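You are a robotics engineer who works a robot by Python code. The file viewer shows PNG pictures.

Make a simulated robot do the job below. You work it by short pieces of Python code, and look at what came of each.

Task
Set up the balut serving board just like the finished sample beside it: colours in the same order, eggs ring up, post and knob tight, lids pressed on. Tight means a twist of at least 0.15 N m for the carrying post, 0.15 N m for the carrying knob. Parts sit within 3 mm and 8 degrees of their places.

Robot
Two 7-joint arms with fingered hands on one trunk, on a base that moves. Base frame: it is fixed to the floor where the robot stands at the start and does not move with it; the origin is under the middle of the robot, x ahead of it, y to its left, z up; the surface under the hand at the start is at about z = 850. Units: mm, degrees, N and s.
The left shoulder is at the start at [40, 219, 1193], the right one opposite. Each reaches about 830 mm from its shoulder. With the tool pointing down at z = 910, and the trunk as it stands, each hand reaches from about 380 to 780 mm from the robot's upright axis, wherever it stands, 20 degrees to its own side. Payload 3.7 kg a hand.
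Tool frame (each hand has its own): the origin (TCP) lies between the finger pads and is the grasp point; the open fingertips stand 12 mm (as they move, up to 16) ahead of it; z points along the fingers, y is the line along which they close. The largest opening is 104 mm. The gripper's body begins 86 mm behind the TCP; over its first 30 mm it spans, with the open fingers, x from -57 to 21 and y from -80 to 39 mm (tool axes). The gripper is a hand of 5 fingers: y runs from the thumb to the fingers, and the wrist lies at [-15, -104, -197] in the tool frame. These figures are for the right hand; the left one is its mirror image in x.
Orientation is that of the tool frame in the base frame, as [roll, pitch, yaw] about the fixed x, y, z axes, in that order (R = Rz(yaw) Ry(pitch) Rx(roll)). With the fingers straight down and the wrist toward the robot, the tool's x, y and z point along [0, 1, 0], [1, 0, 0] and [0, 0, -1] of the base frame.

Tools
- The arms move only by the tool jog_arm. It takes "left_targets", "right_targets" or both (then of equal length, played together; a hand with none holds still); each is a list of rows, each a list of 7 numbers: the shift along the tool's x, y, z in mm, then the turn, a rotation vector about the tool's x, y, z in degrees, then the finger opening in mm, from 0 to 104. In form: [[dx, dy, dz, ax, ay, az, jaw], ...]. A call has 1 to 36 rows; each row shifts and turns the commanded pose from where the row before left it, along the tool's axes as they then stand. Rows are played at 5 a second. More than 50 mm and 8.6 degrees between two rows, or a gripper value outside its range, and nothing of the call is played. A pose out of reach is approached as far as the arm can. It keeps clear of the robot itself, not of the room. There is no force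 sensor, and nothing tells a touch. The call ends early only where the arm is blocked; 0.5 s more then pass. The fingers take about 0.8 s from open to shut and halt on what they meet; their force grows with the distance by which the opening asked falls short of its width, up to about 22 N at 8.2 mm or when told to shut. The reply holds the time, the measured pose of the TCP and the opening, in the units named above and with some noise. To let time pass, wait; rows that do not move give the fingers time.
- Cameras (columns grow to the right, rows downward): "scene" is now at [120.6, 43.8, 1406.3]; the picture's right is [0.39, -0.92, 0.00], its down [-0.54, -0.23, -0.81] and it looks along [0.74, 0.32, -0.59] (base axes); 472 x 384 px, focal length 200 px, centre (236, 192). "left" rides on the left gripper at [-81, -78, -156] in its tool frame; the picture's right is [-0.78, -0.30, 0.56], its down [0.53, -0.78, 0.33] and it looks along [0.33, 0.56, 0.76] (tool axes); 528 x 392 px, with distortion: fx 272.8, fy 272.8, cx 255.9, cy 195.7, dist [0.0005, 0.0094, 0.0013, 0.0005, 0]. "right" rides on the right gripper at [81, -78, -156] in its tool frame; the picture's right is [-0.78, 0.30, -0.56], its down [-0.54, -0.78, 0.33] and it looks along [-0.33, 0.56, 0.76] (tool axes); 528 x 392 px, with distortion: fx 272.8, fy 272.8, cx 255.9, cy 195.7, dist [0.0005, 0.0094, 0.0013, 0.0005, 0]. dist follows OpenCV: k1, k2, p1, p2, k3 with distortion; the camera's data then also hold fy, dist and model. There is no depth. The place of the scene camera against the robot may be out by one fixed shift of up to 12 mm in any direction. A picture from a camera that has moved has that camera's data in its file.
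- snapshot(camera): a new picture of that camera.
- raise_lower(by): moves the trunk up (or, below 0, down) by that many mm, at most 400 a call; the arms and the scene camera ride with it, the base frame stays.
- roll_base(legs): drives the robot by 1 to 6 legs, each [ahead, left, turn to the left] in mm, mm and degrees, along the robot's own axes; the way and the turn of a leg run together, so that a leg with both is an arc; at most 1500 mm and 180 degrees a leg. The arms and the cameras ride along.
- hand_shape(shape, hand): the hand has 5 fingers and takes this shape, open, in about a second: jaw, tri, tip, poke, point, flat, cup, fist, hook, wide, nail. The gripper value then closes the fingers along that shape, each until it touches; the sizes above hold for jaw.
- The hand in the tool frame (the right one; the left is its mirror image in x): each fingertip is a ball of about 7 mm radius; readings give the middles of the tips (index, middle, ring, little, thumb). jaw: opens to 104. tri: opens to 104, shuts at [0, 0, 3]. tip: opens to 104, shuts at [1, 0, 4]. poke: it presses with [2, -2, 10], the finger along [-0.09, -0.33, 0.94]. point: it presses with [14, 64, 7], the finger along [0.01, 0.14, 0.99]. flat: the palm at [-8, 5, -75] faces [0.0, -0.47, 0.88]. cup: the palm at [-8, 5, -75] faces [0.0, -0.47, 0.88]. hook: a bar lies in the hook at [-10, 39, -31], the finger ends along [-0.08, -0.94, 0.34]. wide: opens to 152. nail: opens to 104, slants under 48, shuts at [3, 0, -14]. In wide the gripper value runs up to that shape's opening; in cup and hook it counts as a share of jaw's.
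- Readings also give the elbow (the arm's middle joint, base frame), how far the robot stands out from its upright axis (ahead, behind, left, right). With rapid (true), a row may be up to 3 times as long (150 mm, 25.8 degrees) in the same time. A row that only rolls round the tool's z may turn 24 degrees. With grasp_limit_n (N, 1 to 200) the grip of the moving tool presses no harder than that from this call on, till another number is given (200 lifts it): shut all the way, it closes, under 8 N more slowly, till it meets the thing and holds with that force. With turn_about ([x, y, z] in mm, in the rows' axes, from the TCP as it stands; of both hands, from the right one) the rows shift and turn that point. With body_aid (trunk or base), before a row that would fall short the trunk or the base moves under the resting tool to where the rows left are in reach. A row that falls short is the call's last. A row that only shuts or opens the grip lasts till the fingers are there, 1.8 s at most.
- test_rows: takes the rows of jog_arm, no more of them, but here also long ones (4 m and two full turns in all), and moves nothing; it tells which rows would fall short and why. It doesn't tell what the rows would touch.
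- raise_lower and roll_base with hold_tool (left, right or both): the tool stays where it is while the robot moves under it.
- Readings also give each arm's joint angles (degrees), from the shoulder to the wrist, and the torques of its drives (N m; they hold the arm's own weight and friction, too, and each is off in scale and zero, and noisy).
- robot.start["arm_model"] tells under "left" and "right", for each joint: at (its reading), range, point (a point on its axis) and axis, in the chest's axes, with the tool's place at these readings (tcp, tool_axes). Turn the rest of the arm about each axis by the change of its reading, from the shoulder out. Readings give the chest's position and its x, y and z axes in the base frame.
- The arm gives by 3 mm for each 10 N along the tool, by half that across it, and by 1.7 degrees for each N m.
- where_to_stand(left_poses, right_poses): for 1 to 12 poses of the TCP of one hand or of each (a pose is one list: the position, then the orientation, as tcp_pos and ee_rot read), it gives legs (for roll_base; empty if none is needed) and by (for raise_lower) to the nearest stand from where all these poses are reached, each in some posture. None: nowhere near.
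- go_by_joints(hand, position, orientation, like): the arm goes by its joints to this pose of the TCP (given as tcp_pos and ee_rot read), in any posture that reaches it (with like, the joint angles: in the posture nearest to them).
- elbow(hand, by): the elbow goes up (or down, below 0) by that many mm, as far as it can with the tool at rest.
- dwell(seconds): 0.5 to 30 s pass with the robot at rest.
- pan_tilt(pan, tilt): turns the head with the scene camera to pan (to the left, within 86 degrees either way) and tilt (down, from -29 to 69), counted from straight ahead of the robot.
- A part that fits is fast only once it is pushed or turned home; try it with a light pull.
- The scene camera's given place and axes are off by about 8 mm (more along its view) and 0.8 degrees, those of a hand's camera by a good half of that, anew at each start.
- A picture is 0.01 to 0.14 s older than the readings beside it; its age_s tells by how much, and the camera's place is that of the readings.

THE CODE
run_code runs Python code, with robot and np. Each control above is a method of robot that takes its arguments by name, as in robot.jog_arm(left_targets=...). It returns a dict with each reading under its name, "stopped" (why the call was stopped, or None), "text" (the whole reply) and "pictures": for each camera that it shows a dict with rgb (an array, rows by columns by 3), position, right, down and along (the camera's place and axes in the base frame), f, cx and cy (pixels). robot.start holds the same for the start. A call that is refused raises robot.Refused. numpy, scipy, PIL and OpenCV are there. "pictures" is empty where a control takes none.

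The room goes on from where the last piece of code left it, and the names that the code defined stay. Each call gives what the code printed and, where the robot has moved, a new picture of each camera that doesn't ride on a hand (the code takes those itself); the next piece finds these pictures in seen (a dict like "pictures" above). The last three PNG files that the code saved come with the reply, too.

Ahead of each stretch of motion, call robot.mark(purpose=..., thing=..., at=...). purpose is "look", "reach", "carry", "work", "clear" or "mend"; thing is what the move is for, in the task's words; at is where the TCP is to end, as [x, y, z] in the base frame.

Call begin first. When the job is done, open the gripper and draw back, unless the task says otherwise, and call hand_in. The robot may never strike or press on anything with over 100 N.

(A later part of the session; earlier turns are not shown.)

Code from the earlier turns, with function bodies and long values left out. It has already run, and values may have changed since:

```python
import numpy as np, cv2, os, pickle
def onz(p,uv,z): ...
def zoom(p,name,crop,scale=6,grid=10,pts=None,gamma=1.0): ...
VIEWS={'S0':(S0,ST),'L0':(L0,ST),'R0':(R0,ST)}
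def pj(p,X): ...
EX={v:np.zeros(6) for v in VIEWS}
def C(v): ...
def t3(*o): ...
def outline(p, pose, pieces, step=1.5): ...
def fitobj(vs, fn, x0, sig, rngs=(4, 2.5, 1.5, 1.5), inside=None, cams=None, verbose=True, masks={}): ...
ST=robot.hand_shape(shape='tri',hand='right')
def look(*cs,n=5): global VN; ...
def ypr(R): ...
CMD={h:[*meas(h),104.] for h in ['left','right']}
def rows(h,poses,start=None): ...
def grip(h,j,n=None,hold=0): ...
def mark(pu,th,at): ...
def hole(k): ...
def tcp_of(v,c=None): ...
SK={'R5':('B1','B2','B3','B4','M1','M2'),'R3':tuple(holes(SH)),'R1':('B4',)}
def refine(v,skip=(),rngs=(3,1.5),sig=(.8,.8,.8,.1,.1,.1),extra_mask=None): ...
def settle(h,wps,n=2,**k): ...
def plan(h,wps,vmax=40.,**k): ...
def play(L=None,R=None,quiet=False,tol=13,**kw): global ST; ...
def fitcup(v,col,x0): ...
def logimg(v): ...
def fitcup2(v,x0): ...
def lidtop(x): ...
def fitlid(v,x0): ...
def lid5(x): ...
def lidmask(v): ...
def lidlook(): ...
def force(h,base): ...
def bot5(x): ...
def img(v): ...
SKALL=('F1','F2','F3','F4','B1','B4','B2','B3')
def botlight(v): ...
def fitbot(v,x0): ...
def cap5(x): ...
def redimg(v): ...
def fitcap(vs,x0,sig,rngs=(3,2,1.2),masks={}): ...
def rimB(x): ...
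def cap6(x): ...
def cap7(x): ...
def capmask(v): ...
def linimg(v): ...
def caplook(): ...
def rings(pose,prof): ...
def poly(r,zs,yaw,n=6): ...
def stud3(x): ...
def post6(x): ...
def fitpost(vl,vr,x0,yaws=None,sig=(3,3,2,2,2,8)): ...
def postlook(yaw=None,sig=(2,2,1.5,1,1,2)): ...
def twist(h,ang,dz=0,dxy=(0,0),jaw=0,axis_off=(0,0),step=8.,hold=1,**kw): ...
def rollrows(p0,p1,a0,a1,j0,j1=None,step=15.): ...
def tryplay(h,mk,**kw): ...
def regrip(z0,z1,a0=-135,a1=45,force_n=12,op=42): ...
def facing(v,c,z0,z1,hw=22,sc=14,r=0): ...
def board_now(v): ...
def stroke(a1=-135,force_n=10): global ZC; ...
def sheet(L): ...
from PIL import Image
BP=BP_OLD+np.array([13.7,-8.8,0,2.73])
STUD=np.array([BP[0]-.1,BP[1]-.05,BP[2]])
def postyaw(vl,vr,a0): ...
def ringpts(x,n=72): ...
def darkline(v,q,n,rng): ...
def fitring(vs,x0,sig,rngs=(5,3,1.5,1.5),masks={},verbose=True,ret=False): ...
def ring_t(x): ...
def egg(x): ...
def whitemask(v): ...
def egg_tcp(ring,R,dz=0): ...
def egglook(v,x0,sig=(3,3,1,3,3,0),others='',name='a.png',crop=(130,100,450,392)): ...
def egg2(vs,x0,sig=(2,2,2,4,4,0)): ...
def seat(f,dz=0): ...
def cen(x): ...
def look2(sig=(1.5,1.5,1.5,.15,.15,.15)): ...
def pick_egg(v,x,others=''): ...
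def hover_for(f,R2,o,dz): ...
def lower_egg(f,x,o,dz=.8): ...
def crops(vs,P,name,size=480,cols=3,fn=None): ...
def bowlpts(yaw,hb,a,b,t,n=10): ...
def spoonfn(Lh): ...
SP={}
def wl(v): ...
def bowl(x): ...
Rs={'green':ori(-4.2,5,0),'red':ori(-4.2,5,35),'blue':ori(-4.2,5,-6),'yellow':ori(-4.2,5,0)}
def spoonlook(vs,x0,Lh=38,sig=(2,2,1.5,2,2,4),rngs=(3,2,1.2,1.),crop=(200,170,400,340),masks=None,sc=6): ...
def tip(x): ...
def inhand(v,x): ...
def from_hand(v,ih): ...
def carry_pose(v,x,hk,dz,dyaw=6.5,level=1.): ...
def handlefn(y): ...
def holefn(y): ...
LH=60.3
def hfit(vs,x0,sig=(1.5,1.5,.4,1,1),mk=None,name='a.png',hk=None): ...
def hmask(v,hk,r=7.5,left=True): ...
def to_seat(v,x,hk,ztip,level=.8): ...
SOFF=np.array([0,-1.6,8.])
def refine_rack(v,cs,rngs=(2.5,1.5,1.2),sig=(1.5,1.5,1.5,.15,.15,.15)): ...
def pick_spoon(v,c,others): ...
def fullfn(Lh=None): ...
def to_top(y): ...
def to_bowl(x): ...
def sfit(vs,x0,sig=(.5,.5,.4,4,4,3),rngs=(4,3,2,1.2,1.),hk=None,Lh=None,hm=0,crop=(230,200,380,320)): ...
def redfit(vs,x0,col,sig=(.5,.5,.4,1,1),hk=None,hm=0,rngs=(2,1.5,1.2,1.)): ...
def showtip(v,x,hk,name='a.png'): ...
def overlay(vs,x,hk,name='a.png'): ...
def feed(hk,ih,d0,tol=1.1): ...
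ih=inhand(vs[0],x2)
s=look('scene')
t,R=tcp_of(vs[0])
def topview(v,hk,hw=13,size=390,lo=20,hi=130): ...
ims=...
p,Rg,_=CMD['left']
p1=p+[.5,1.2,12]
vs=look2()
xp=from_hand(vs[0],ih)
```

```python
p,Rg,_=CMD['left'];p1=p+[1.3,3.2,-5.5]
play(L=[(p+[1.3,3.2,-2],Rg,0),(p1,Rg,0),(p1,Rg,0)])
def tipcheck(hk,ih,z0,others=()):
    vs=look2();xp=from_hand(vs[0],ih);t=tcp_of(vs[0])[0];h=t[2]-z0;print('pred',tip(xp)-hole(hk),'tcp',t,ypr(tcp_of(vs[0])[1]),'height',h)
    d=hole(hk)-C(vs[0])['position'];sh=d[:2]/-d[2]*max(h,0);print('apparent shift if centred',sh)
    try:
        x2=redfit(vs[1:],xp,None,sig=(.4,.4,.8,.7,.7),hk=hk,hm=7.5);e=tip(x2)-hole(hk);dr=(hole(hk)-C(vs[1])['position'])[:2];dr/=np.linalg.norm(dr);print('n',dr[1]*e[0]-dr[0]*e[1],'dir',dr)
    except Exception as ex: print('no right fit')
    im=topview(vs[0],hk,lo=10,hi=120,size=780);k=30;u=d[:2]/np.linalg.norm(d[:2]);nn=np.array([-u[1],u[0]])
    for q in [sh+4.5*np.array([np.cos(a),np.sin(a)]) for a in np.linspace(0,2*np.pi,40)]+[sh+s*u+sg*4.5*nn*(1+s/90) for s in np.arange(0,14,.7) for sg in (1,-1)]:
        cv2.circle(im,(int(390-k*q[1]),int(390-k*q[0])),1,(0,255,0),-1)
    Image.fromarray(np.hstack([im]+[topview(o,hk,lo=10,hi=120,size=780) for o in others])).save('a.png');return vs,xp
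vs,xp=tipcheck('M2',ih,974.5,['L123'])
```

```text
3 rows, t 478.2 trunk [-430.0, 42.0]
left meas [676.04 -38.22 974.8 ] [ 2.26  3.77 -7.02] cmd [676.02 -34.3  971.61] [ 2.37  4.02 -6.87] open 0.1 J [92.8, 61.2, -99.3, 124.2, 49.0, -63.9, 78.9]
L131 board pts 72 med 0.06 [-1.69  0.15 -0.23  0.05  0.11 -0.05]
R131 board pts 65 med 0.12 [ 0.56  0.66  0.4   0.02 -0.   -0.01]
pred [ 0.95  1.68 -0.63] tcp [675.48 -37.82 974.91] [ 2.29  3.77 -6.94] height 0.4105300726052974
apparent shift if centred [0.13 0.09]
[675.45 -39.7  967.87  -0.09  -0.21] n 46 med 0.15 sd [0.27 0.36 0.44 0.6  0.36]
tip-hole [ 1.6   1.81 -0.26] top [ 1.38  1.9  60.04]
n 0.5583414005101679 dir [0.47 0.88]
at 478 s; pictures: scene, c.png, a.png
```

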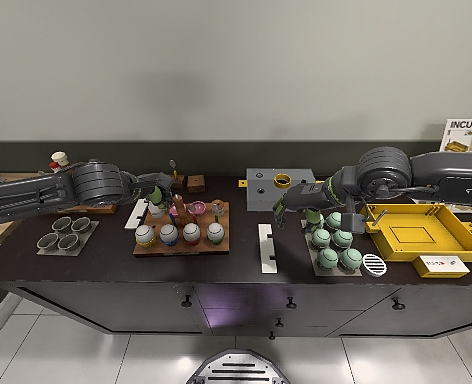

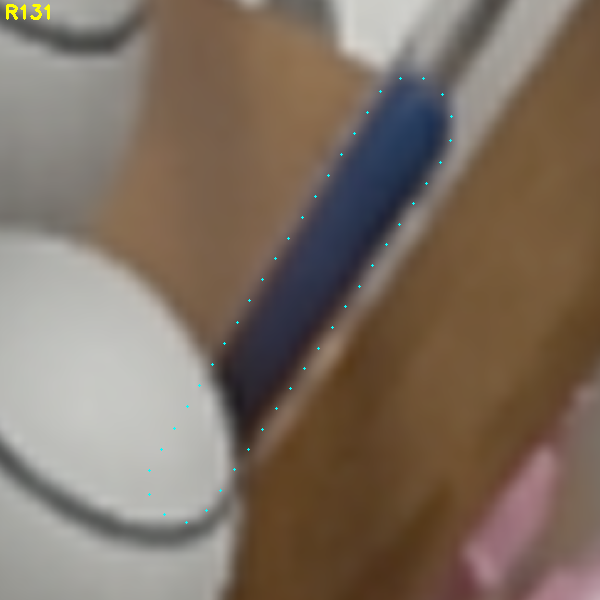

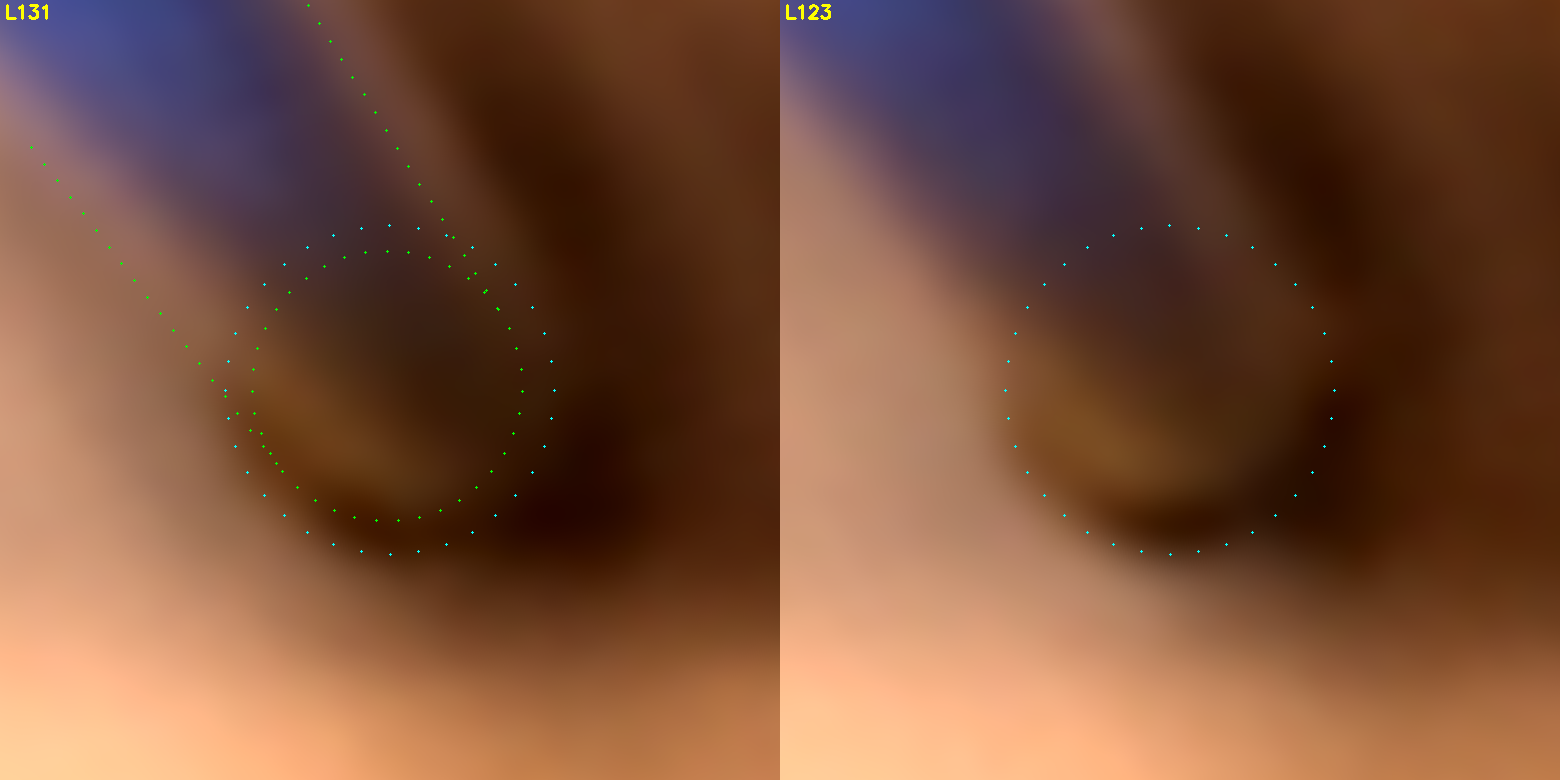

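```python
p,Rg,_=CMD['left'];p1=p+[-.6,.5,.4]
play(L=[(p1,Rg,0),(p1,Rg,0)])
prev=vs[0];vs,xp=tipcheck('M2',ih,974.5,[prev])
```

```text
2 rows, t 478.7 trunk [-430.0, 42.0]
left meas [673.92 -36.8  975.4 ] [ 2.36  3.77 -7.02] cmd [675.42 -33.8  972.01] [ 2.37  4.02 -6.87] open 0.1 J [92.9, 61.5, -99.2, 124.4, 49.2, -63.9, 78.8]
L132 board pts 71 med 0.06 [-0.77 -0.26  0.45 -0.02  0.04 -0.04]
R132 board pts 65 med 0.11 [ 0.62  0.61  0.37  0.02 -0.   -0.01]
pred [0.05 2.77 0.06] tcp [674.52 -36.82 975.6 ] [ 2.32  3.81 -6.89] height 1.0999921940908735
apparent shift if centred [0.36 0.24]
[674.48 -38.65 968.92  -0.06  -0.43] n 50 med 0.10 sd [0.25 0.36 0.41 0.59 0.36]
tip-hole [1.01 2.91 0.79] top [ 0.56  2.97 61.09]
n -0.478726158096779 dir [0.47 0.88]
at 479 s; pictures: scene, c.png, a.png
```

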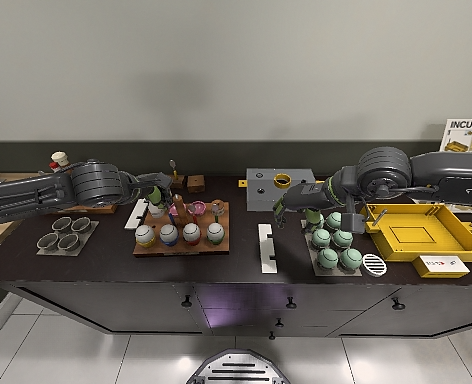

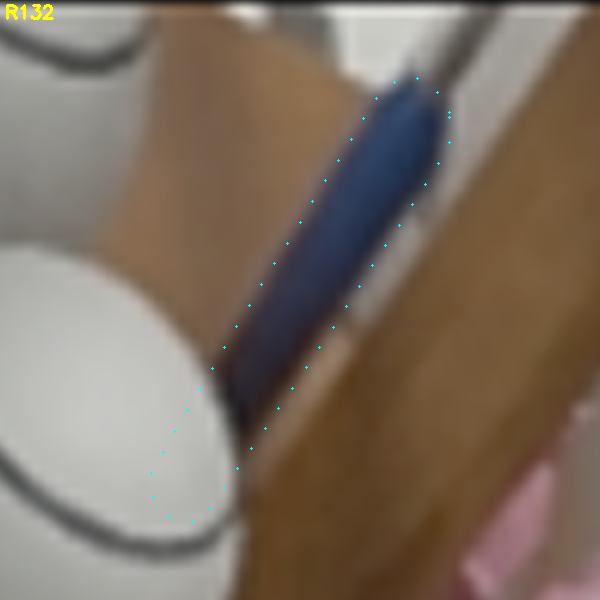

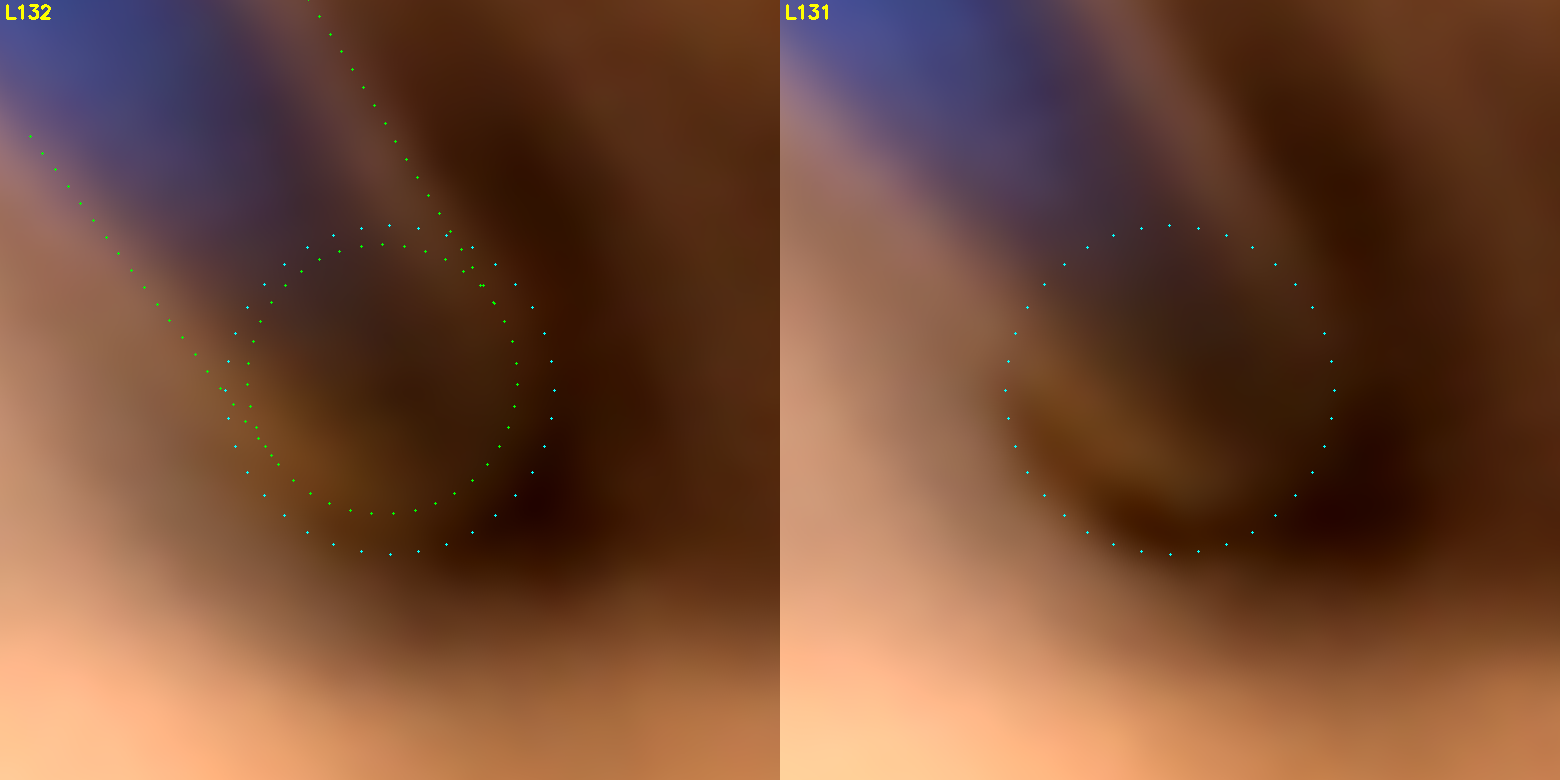

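```python
mark('carry','blue spoon',hole('M2')+[0,0,89.5])
p,Rg,_=CMD['left'];p1=p+[.15,-.1,0]
play(L=[(p1+[0,0,-z],Rg,0) for z in (1.2,3,5.5,5.5)])
prev=vs[0];vs,xp=tipcheck('M2',ih,974.5,[prev])
```

```text
4 rows, t 479.6 trunk [-430.0, 42.0]
left meas [675.02 -35.96 971.  ] [ 2.26  3.77 -7.02] cmd [675.57 -33.9  966.51] [ 2.37  4.02 -6.87] open 0.1 J [92.1, 61.4, -99.4, 124.0, 48.3, -63.4, 79.0]
L133 board pts 68 med 0.05 [-0.82 -0.06 -0.17  0.    0.06 -0.04]
R133 board pts 63 med 0.10 [ 0.58  0.69  0.34  0.02 -0.01 -0.02]
pred [ 0.99  3.35 -5.3 ] tcp [675.6  -36.19 970.23] [ 2.29  3.73 -6.92] height -4.2663964845826285
apparent shift if centred [0. 0.]
[675.62 -38.01 963.81   0.02  -0.3 ] n 46 med 0.13 sd [0.26 0.36 0.47 0.59 0.37]
tip-hole [ 1.93  3.68 -4.32] top [ 1.61  3.67 55.98]
n -0.03787838290120349 dir [0.47 0.88]
at 480 s; pictures: scene, c.png, a.png
```

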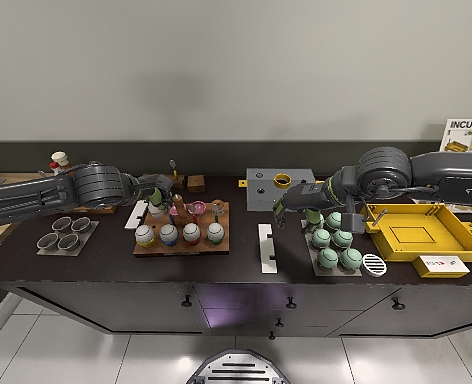

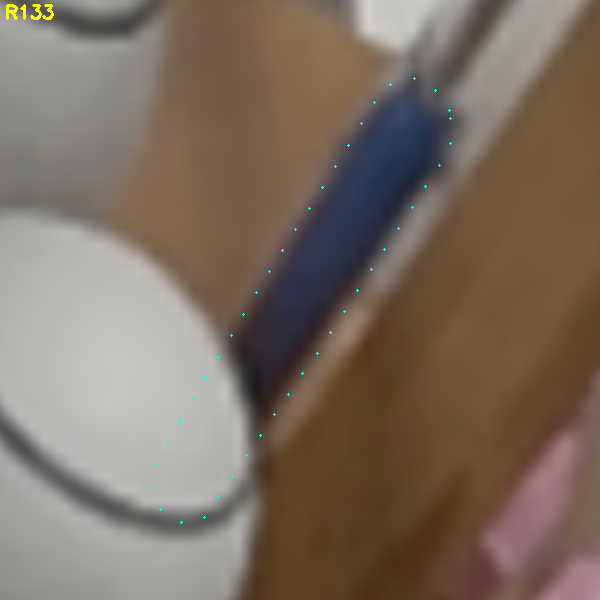

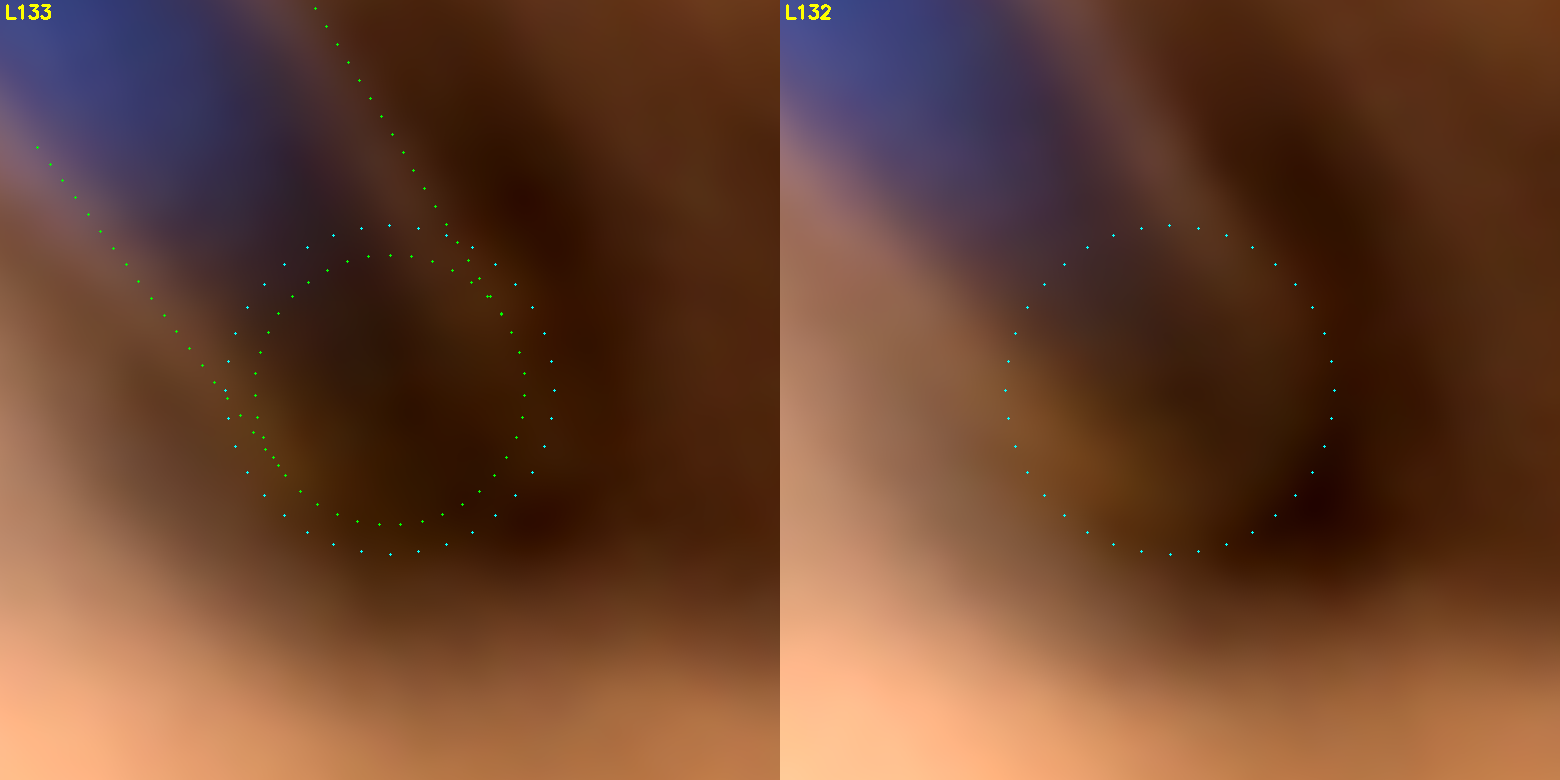

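```python
x=to_top(np.r_[675.3,-38.1,BP[2]-4.3+97.3,-2.1,.65,2.2]);print(tip(x)-hole('M2'));ih=inhand(vs[0],x)
p2,R2=to_seat(vs[0],x,'M2',915.3-LH,level=.9);print(p2-CMD['left'][0],ypr(R2))
settle('left',[(p2,R2,None,4)],n=1)
vs=look2();xp=from_hand(vs[0],ih);print('pred',xp,tip(xp)-hole('M2'),xp[:3]-hole('M2'))
x=spoonlook(vs,xp,Lh=44,sig=(.7,.7,.7,.7,.7,5),rngs=(2,1.2,1.));print(x[:3]-hole('M2'))
```

```text
[-0.01 -0.   -4.23]
[ -1.05  -3.42 -11.47] [ 2.23  4.68 -5.  ]
5 rows, t 480.8 trunk [-430.0, 42.0]
left meas [675.25 -40.38 961.2 ] [ 2.13  4.78 -5.12] cmd [674.52 -37.32 955.05] [ 2.23  4.68 -5.  ] open 0.1 J [90.6, 59.7, -100.1, 124.4, 44.4, -65.0, 80.9]
L134 board pts 68 med 0.07 [-1.48  0.15  0.41 -0.01  0.03  0.01]
R134 board pts 68 med 0.11 [ 0.52  0.65  0.39  0.01  0.   -0.  ]
pred [675.42 -42.33 916.99  -0.19  -0.19   2.19] [  1.42  -0.86 -14.13] [ 1.21 -0.66 46.17]
[675.27 -42.13 916.49  -0.55   0.28   0.21] n 119 med 0.35 sd [0.15 0.16 0.29 0.19 0.17]
tcp [675.49 -40.5  960.46] [ 2.15  4.65 -5.04] bowl in tool [-0.65 -0.66  7.03]
[ 1.07 -0.46 45.66]
at 481 s; pictures: scene, a.png, b.png
```

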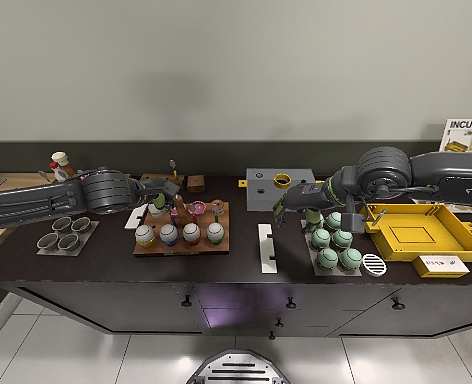

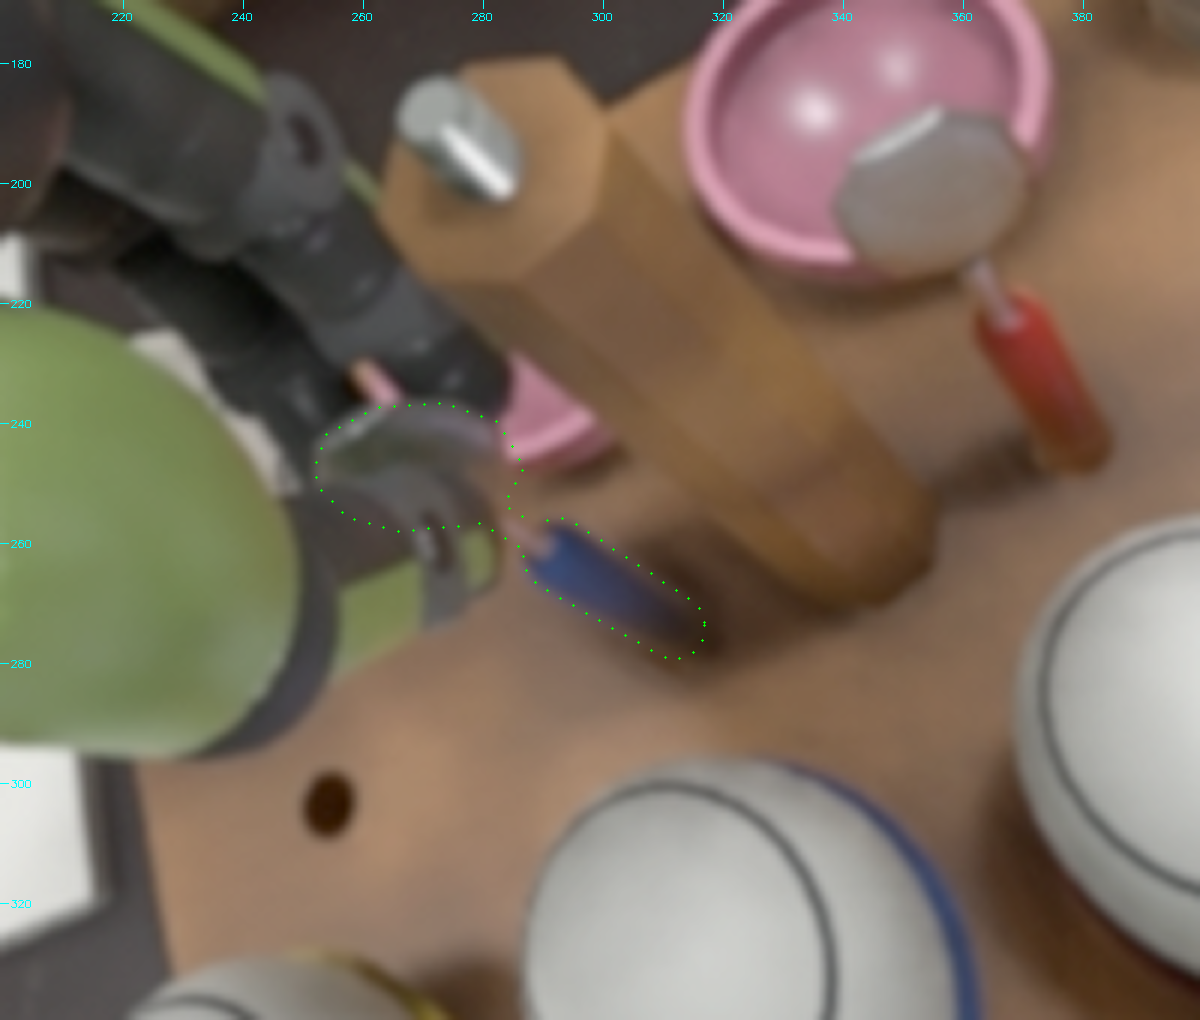

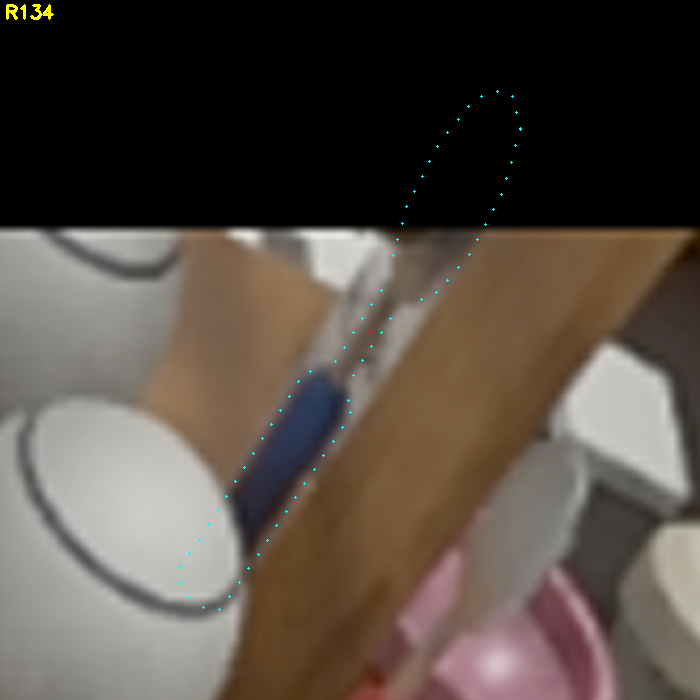

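```python
p,Rg,_=CMD['left'];p=p+[-.8,.4,-1.6]
play(L=[(p,Rg,0),(p,Rg,0)],quiet=True)
mark('clear','blue spoon',p+[0,5,40])
play(L=[(p,Rg,5),(p,Rg,10),(p,Rg,17),(p,Rg,24)])
vs=look2();x=spoonlook(vs,np.r_[hole('M2')[:2],915.3,0,0,2],Lh=44,sig=(1.5,1.5,1.5,2,2,6),rngs=(3,2,1.2,1.));print(x[:3]-hole('M2'))
def intool(v,uv,xp=-18.5):
    t,R=tcp_of(v);c=C(v);a=R.T@(c['position']-t);b=R.T@(onz(c,uv,850)-t);return (a+(b-a)*(xp-a[0])/(b[0]-a[0])).round(1)
print('open PIP,DIP',intool('L107',(243,178)),intool('L107',(264,200)),'outer',intool('L107',(246,171),-10),intool('L107',(258,187),-10),intool('L107',(268,195),-10))
print('shut PIP,DIP',intool('L106',(250,195)),intool('L106',(271,219)),'outer',intool('L106',(252,187),-10),intool('L106',(264,203),-10),intool('L106',(275,213),-10))
xc=fitobj(['L92','L97','L98','L113'],lambda y:(list(y[:3])+[0,0],[([(y[3],0),(y[3],-12)],True)]),[*hole('B1')[:2],979,11],[1,1,5,2],rngs=(4,3,1.5))
```

```text
4 rows, t 483.4 trunk [-430.0, 42.0]
left meas [674.62 -39.8  956.6 ] [ 2.3   4.48 -5.12] cmd [673.72 -36.92 953.45] [ 2.23  4.68 -5.  ] open 24.2 J [90.1, 59.9, -100.3, 124.5, 43.8, -64.7, 81.2]
L135 board pts 50 med 0.09 [-0.35 -0.61 -0.26 -0.05  0.03 -0.06]
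R135 board pts 67 med 0.12 [ 0.55  0.64  0.41  0.02 -0.   -0.01]
[674.82 -42.3  915.48   0.25  -0.21   1.88] n 119 med 0.33 sd [0.17 0.18 0.33 0.25 0.17]
tcp [674.4  -39.42 956.08] [ 2.12  4.55 -5.08] bowl in tool [-2.73 -0.12  3.86]
[ 0.61 -0.64 44.65]
open PIP,DIP [-18.5  33.2 -32.3] [-18.5  22.9 -12.7] outer [-10.   61.2  -5.2] [-10.   49.5   5.8] [-10.   47.2  19.6]
shut PIP,DIP [-18.5  19.4 -31. ] [-18.5   6.7 -13.4] outer [-10.   44.4  -5.1] [-10.   33.1   5.4] [-10.   28.3  18.9]
[725.34  28.68 979.08   9.46] n 70 med 0.42 sd [0.4  0.28 0.26 0.09]
at 483 s; pictures: scene, a.png, b.png
```

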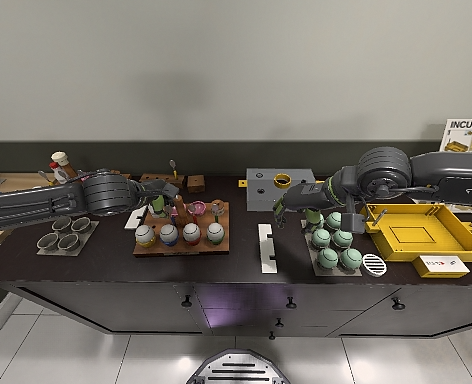

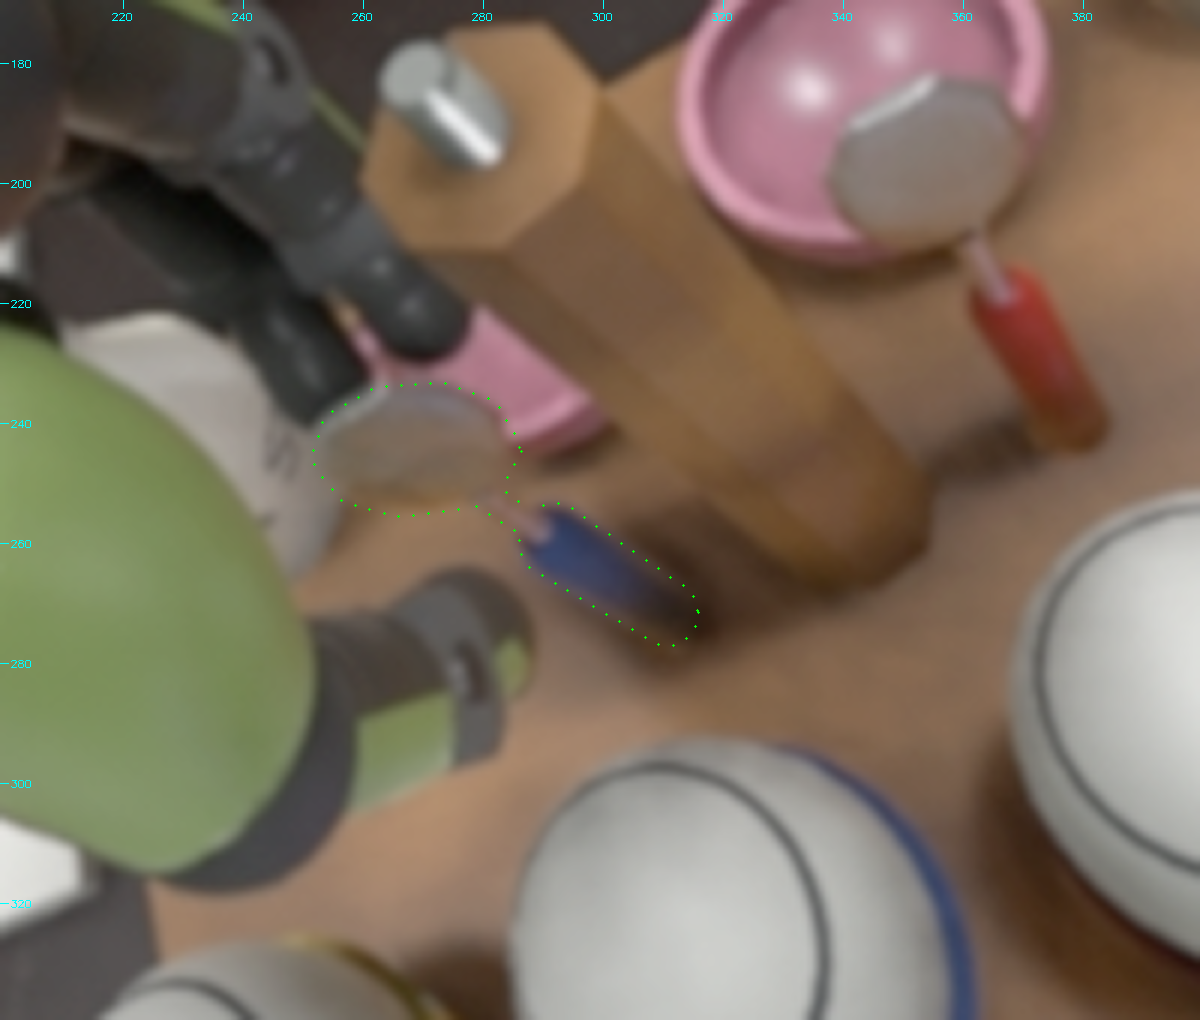

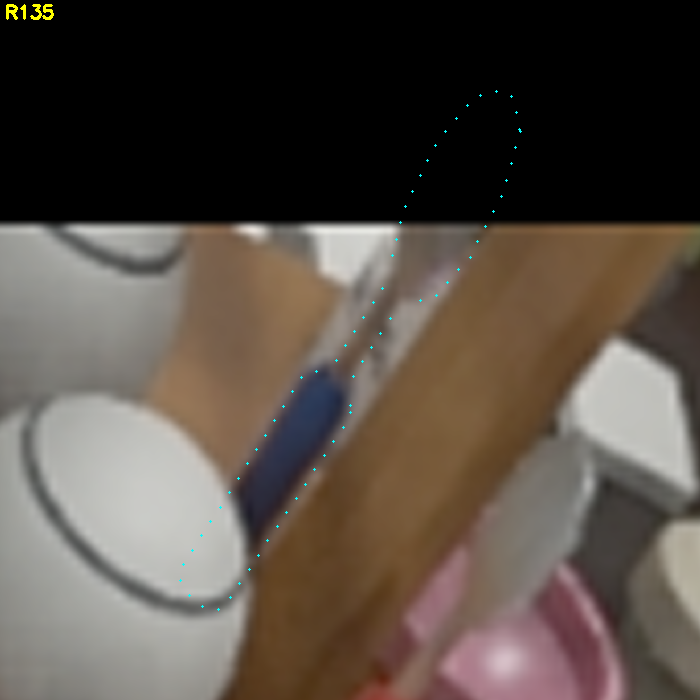

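```python
t,R=tcp_of('L100')
for nm,a,b in (('PIP',(244.5,178.5),(370.8,6.8)),('DIP',(266,200),(357.6,15.8))):
    P=t3(('L100',a),('R100',b));P=P[0] if isinstance(P,tuple) else P;print(nm,(R.T@(np.array(P)[:3]-t)).round(1))
zoom(VIEWS['R100'][0],'a.png',(330,0,400,40),16,grid=5,gamma=.55,pts=np.vstack([pj(C('R100'),t+np.array([[-10,y,z] for y in (20,30,40,50) for z in np.arange(-40,12,2.)])@R.T)]))
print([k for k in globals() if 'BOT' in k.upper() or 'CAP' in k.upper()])
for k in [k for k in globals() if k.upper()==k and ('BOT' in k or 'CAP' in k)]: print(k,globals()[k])
```

```text
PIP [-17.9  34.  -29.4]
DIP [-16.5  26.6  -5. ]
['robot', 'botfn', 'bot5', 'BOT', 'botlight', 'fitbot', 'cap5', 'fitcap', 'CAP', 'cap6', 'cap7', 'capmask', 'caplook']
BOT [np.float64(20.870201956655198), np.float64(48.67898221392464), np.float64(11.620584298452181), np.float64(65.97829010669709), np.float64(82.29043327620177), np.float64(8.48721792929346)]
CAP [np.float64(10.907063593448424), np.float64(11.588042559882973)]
at 483 s; pictures: a.png
```

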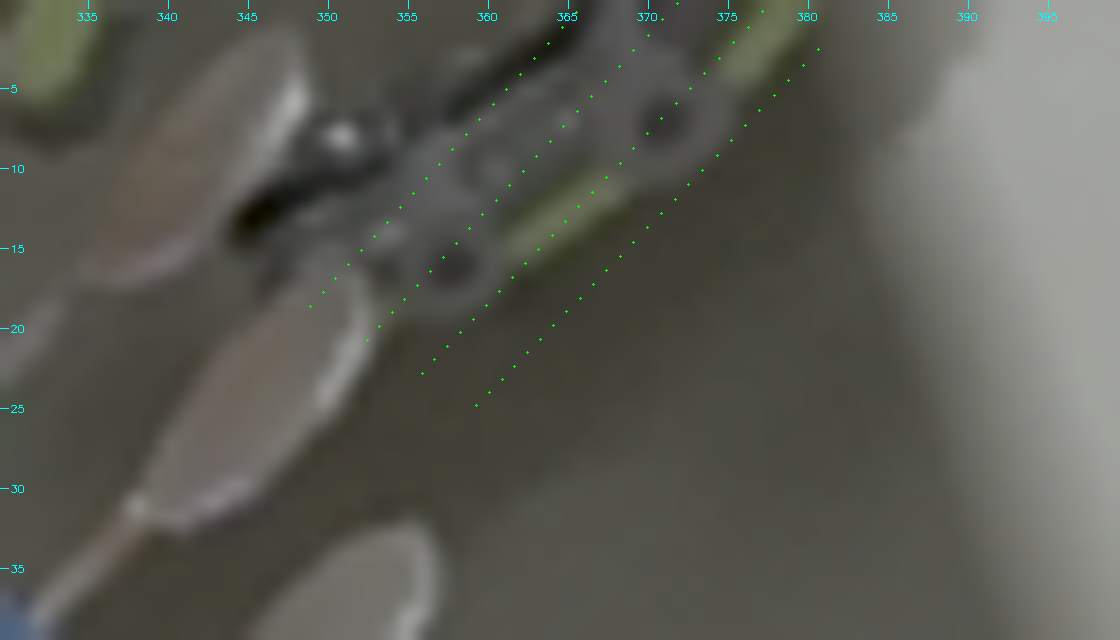

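```python
p,Rg,_=CMD['left']
c='yellow';R1=Rs[c];h1=bowl(SP[c])-R1@SOFF+[-1,1,38]
mark('reach','yellow spoon',h1)
Lp=plan('left',[(p+[0,7,76],None,24,22),(h1+[-45,-5,38],R1,24),(h1,R1,24,18)],rad=30)
r=robot.test_rows(left_targets=rows('left',Lp));print(len(Lp),r['text'][:100]);assert 'every row is in reach' in r['text']
play(L=Lp+[Lp[-1]])
vs=look('left','right');v=vs[0];SK[vs[1]]=SKALL;refine(vs[1],SKALL)
refine_rack(v,['yellow'],rngs=(6,4,2.5,1.5,1.2),sig=(1.5,1.5,1,.1,.1,.1));t,R=tcp_of(v);print(t,ypr(R))
zoom(VIEWS[v][0],'a.png',(200,150,480,392),4,grid=20,gamma=.7,pts=np.vstack([a for k in ('yellow',) for a,_ in outline(C(v),*spoonfn(38)(SP[k]),3)]))
zoom(VIEWS[vs[1]][0],'b.png',(160,0,400,160),5,grid=20,gamma=.65)
```

```text
14 every row is in reach
left fingertips at the last pose, as now bent (base frame): [[849.0, 341.0, 99
15 rows, t 486.7 trunk [-430.0, 42.0]
left meas [896.94  -1.13 995.  ] [-3.97  4.8  -0.3 ] cmd [896.21   0.91 992.8 ] [-4.2  5.  -0. ] open 24.7 J [92.3, 35.0, -95.4, 63.1, 72.9, -49.7, 32.3]
R136 board pts 66 med 0.11 [ 0.44  0.51  0.27  0.04 -0.02 -0.02]
L136 rack pts 57 med 0.48 [ 0.46 -0.8   0.03  0.   -0.   -0.01]
[896.62  -2.13 996.24] [-4.    4.77 -0.23]
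at 487 s; pictures: scene, a.png, b.png
```

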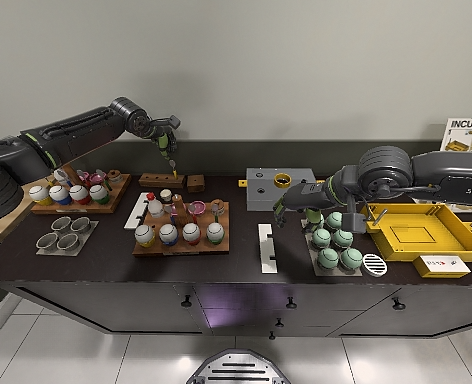

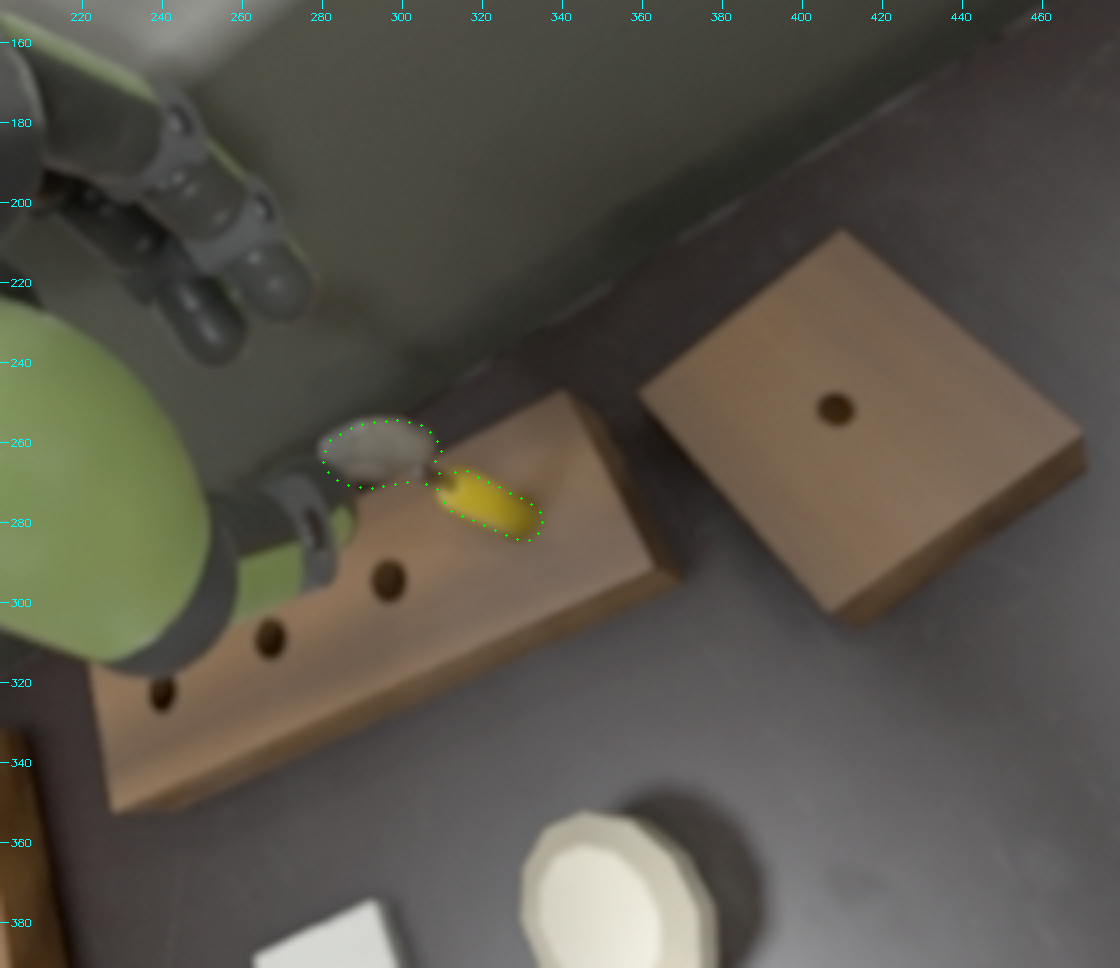

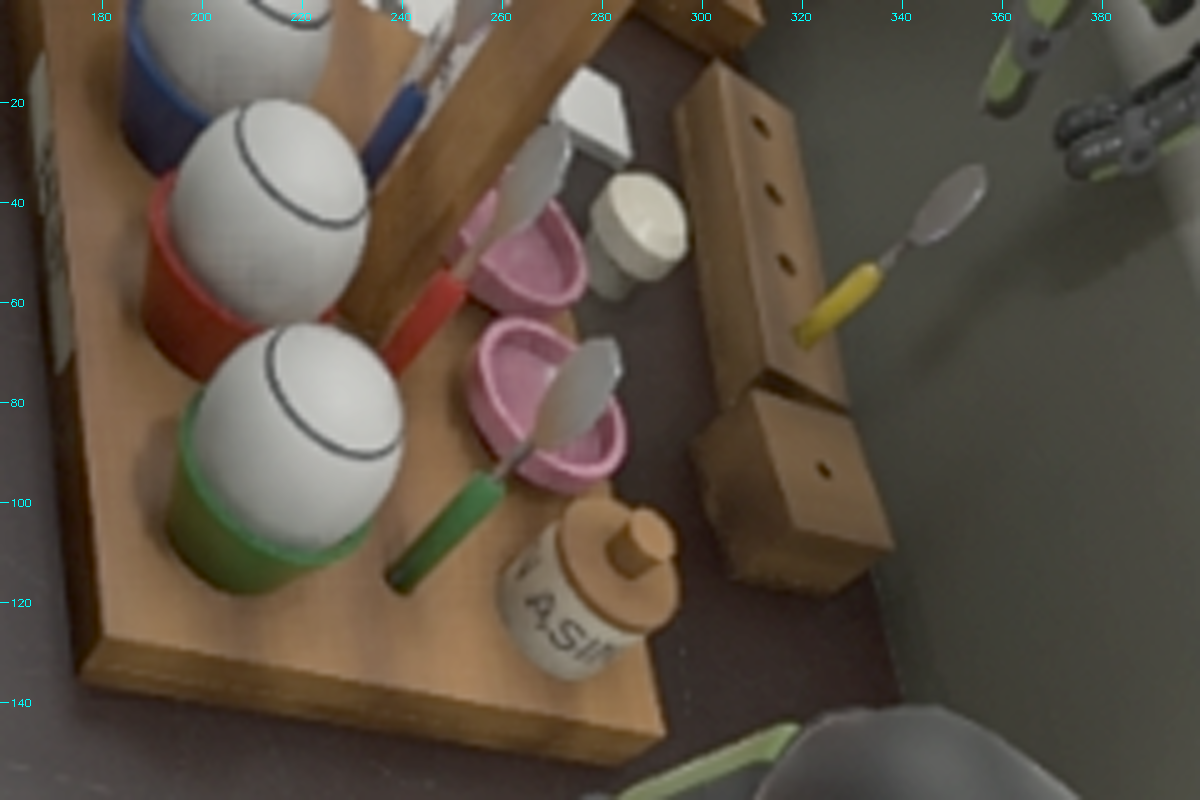

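```python
v0,o=pick_spoon(v,'yellow',[])
if abs(o[0])<2.2 and abs(o[1]+1.6)<3 and abs(o[2]-8)<3.5:
    grip('left',0,4)
    t,R=tcp_of(v0);x0=to_top(np.r_[t+R@[o[0],-2,o[2]],0,0,-4.2]);ih=inhand(v0,x0)
    mark('carry','yellow spoon',hole('M1')+[0,0,89.5])
    p=CMD['left'][0]
    settle('left',[(p+[0,0,24],None,None,8),(p+[0,0,45],None,None,16),(p+[-85,55,62],None,None,26)],n=1,rad=15)
    vs=look('left','right');v=vs[0];SK[vs[1]]=SKALL;refine(vs[1],SKALL)
    x=sfit(vs[:1],from_hand(v,ih));ih=inhand(v,x);overlay(vs,x,'M1','b.png')
else: print('NOT GRIPPED')
```

```text
[896.84   2.97 951.36]
6 rows, t 488.5 trunk [-430.0, 42.0]
left meas [896.29   1.74 953.1 ] [-3.98  4.8  -0.2 ] cmd [896.84   2.97 951.36] [-4.2  5.  -0. ] open 24.7 J [88.3, 34.9, -97.0, 62.4, 70.5, -44.9, 34.0]
L137 rack pts 42 med 0.14 [-2.24 -2.55 -1.31 -0.07  0.06 -0.01]
bowl in tool [0.25 2.04 6.38]
NOT GRIPPED
at 489 s; pictures: scene, c.png
```

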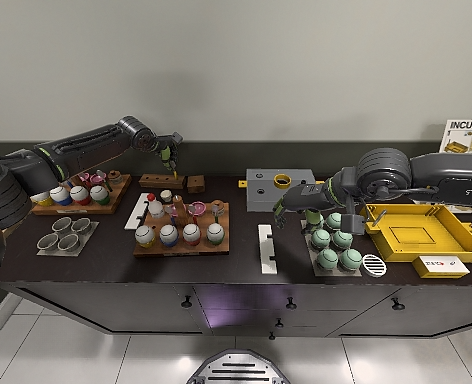

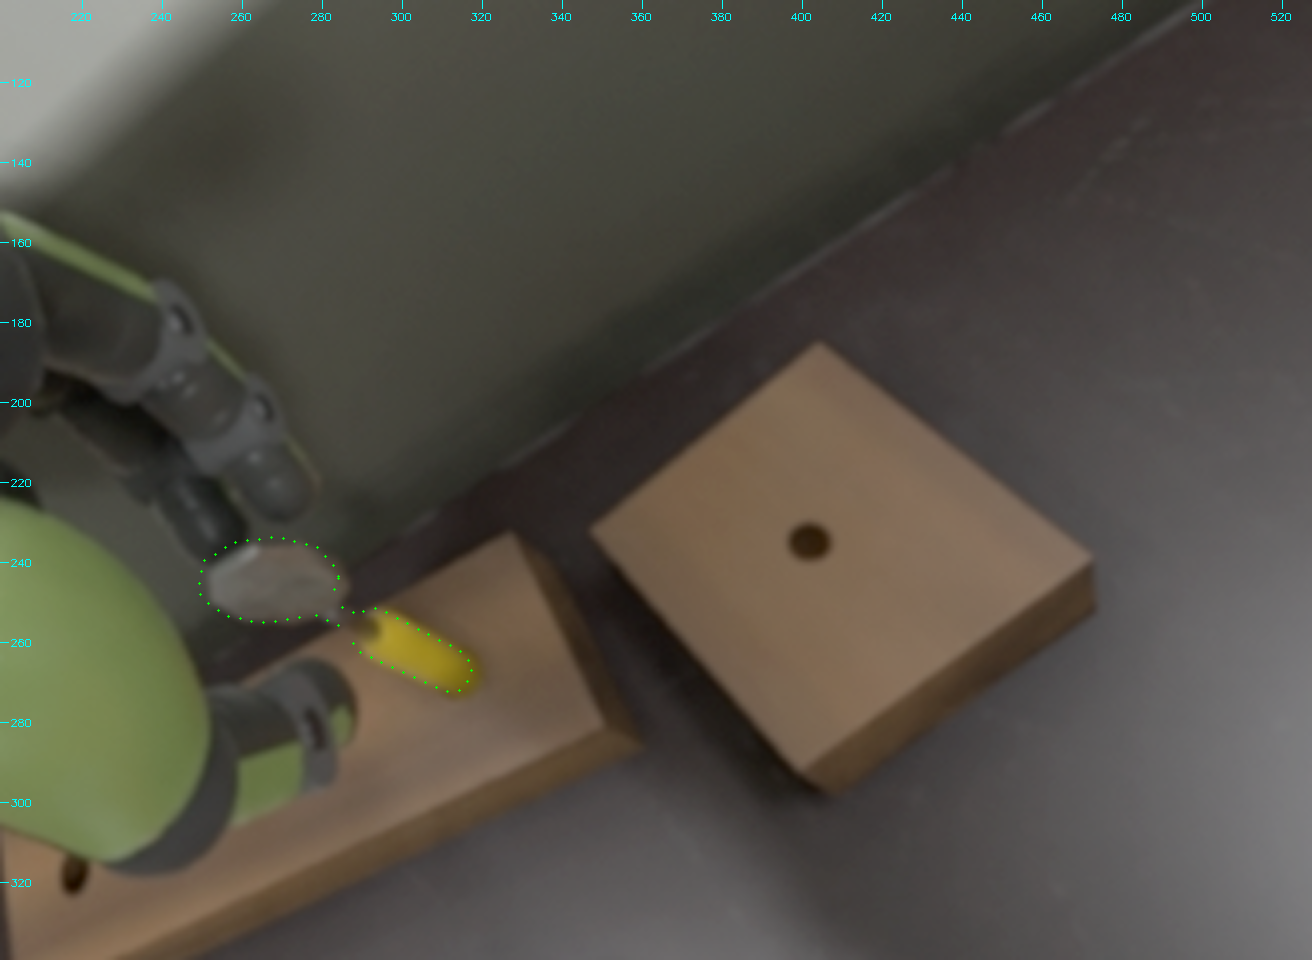

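```python
EX.pop(v0,None);t,R=tcp_of(v0);print('unrefined',R.T@(bowl(SP['yellow'])-t))
xx=fitobj([v0],spoonfn(38),SP['yellow'],[1.5,1.5,.7,.2,.2,1],rngs=(2,1.5,1.2));o=R.T@(bowl(xx)-t);print(o)
zoom(VIEWS[v0][0],'c.png',(230,210,340,290),10,grid=20,gamma=.7,pts=np.vstack([a for a,_ in outline(C(v0),*spoonfn(38)(xx),2)]))
if abs(o[0])<2.2 and abs(o[1]+1.6)<3 and abs(o[2]-8)<3.5:
    grip('left',0,4)
    x0=to_top(np.r_[t+R@[o[0],-2,o[2]],0,0,-4.2]);ih=inhand(v0,x0)
    mark('carry','yellow spoon',hole('M1')+[0,0,89.5])
    p=CMD['left'][0]
    settle('left',[(p+[0,0,24],None,None,8),(p+[0,0,45],None,None,16),(p+[-85,55,62],None,None,26)],n=1,rad=15)
    vs=look('left','right');v=vs[0];SK[vs[1]]=SKALL;refine(vs[1],SKALL)
    x=sfit(vs[:1],from_hand(v,ih));ih=inhand(v,x);overlay(vs,x,'M1','b.png')
else: print('NOT GRIPPED')
```

```text
unrefined [-2.67 -0.28  7.72]
[898.87   2.79 908.04   0.3   -0.27  -6.58] n 99 med 0.27 sd [0.32 0.24 0.52 0.12 0.15]
[0.12 1.75 9.54]
NOT GRIPPED
at 489 s; pictures: c.png
```

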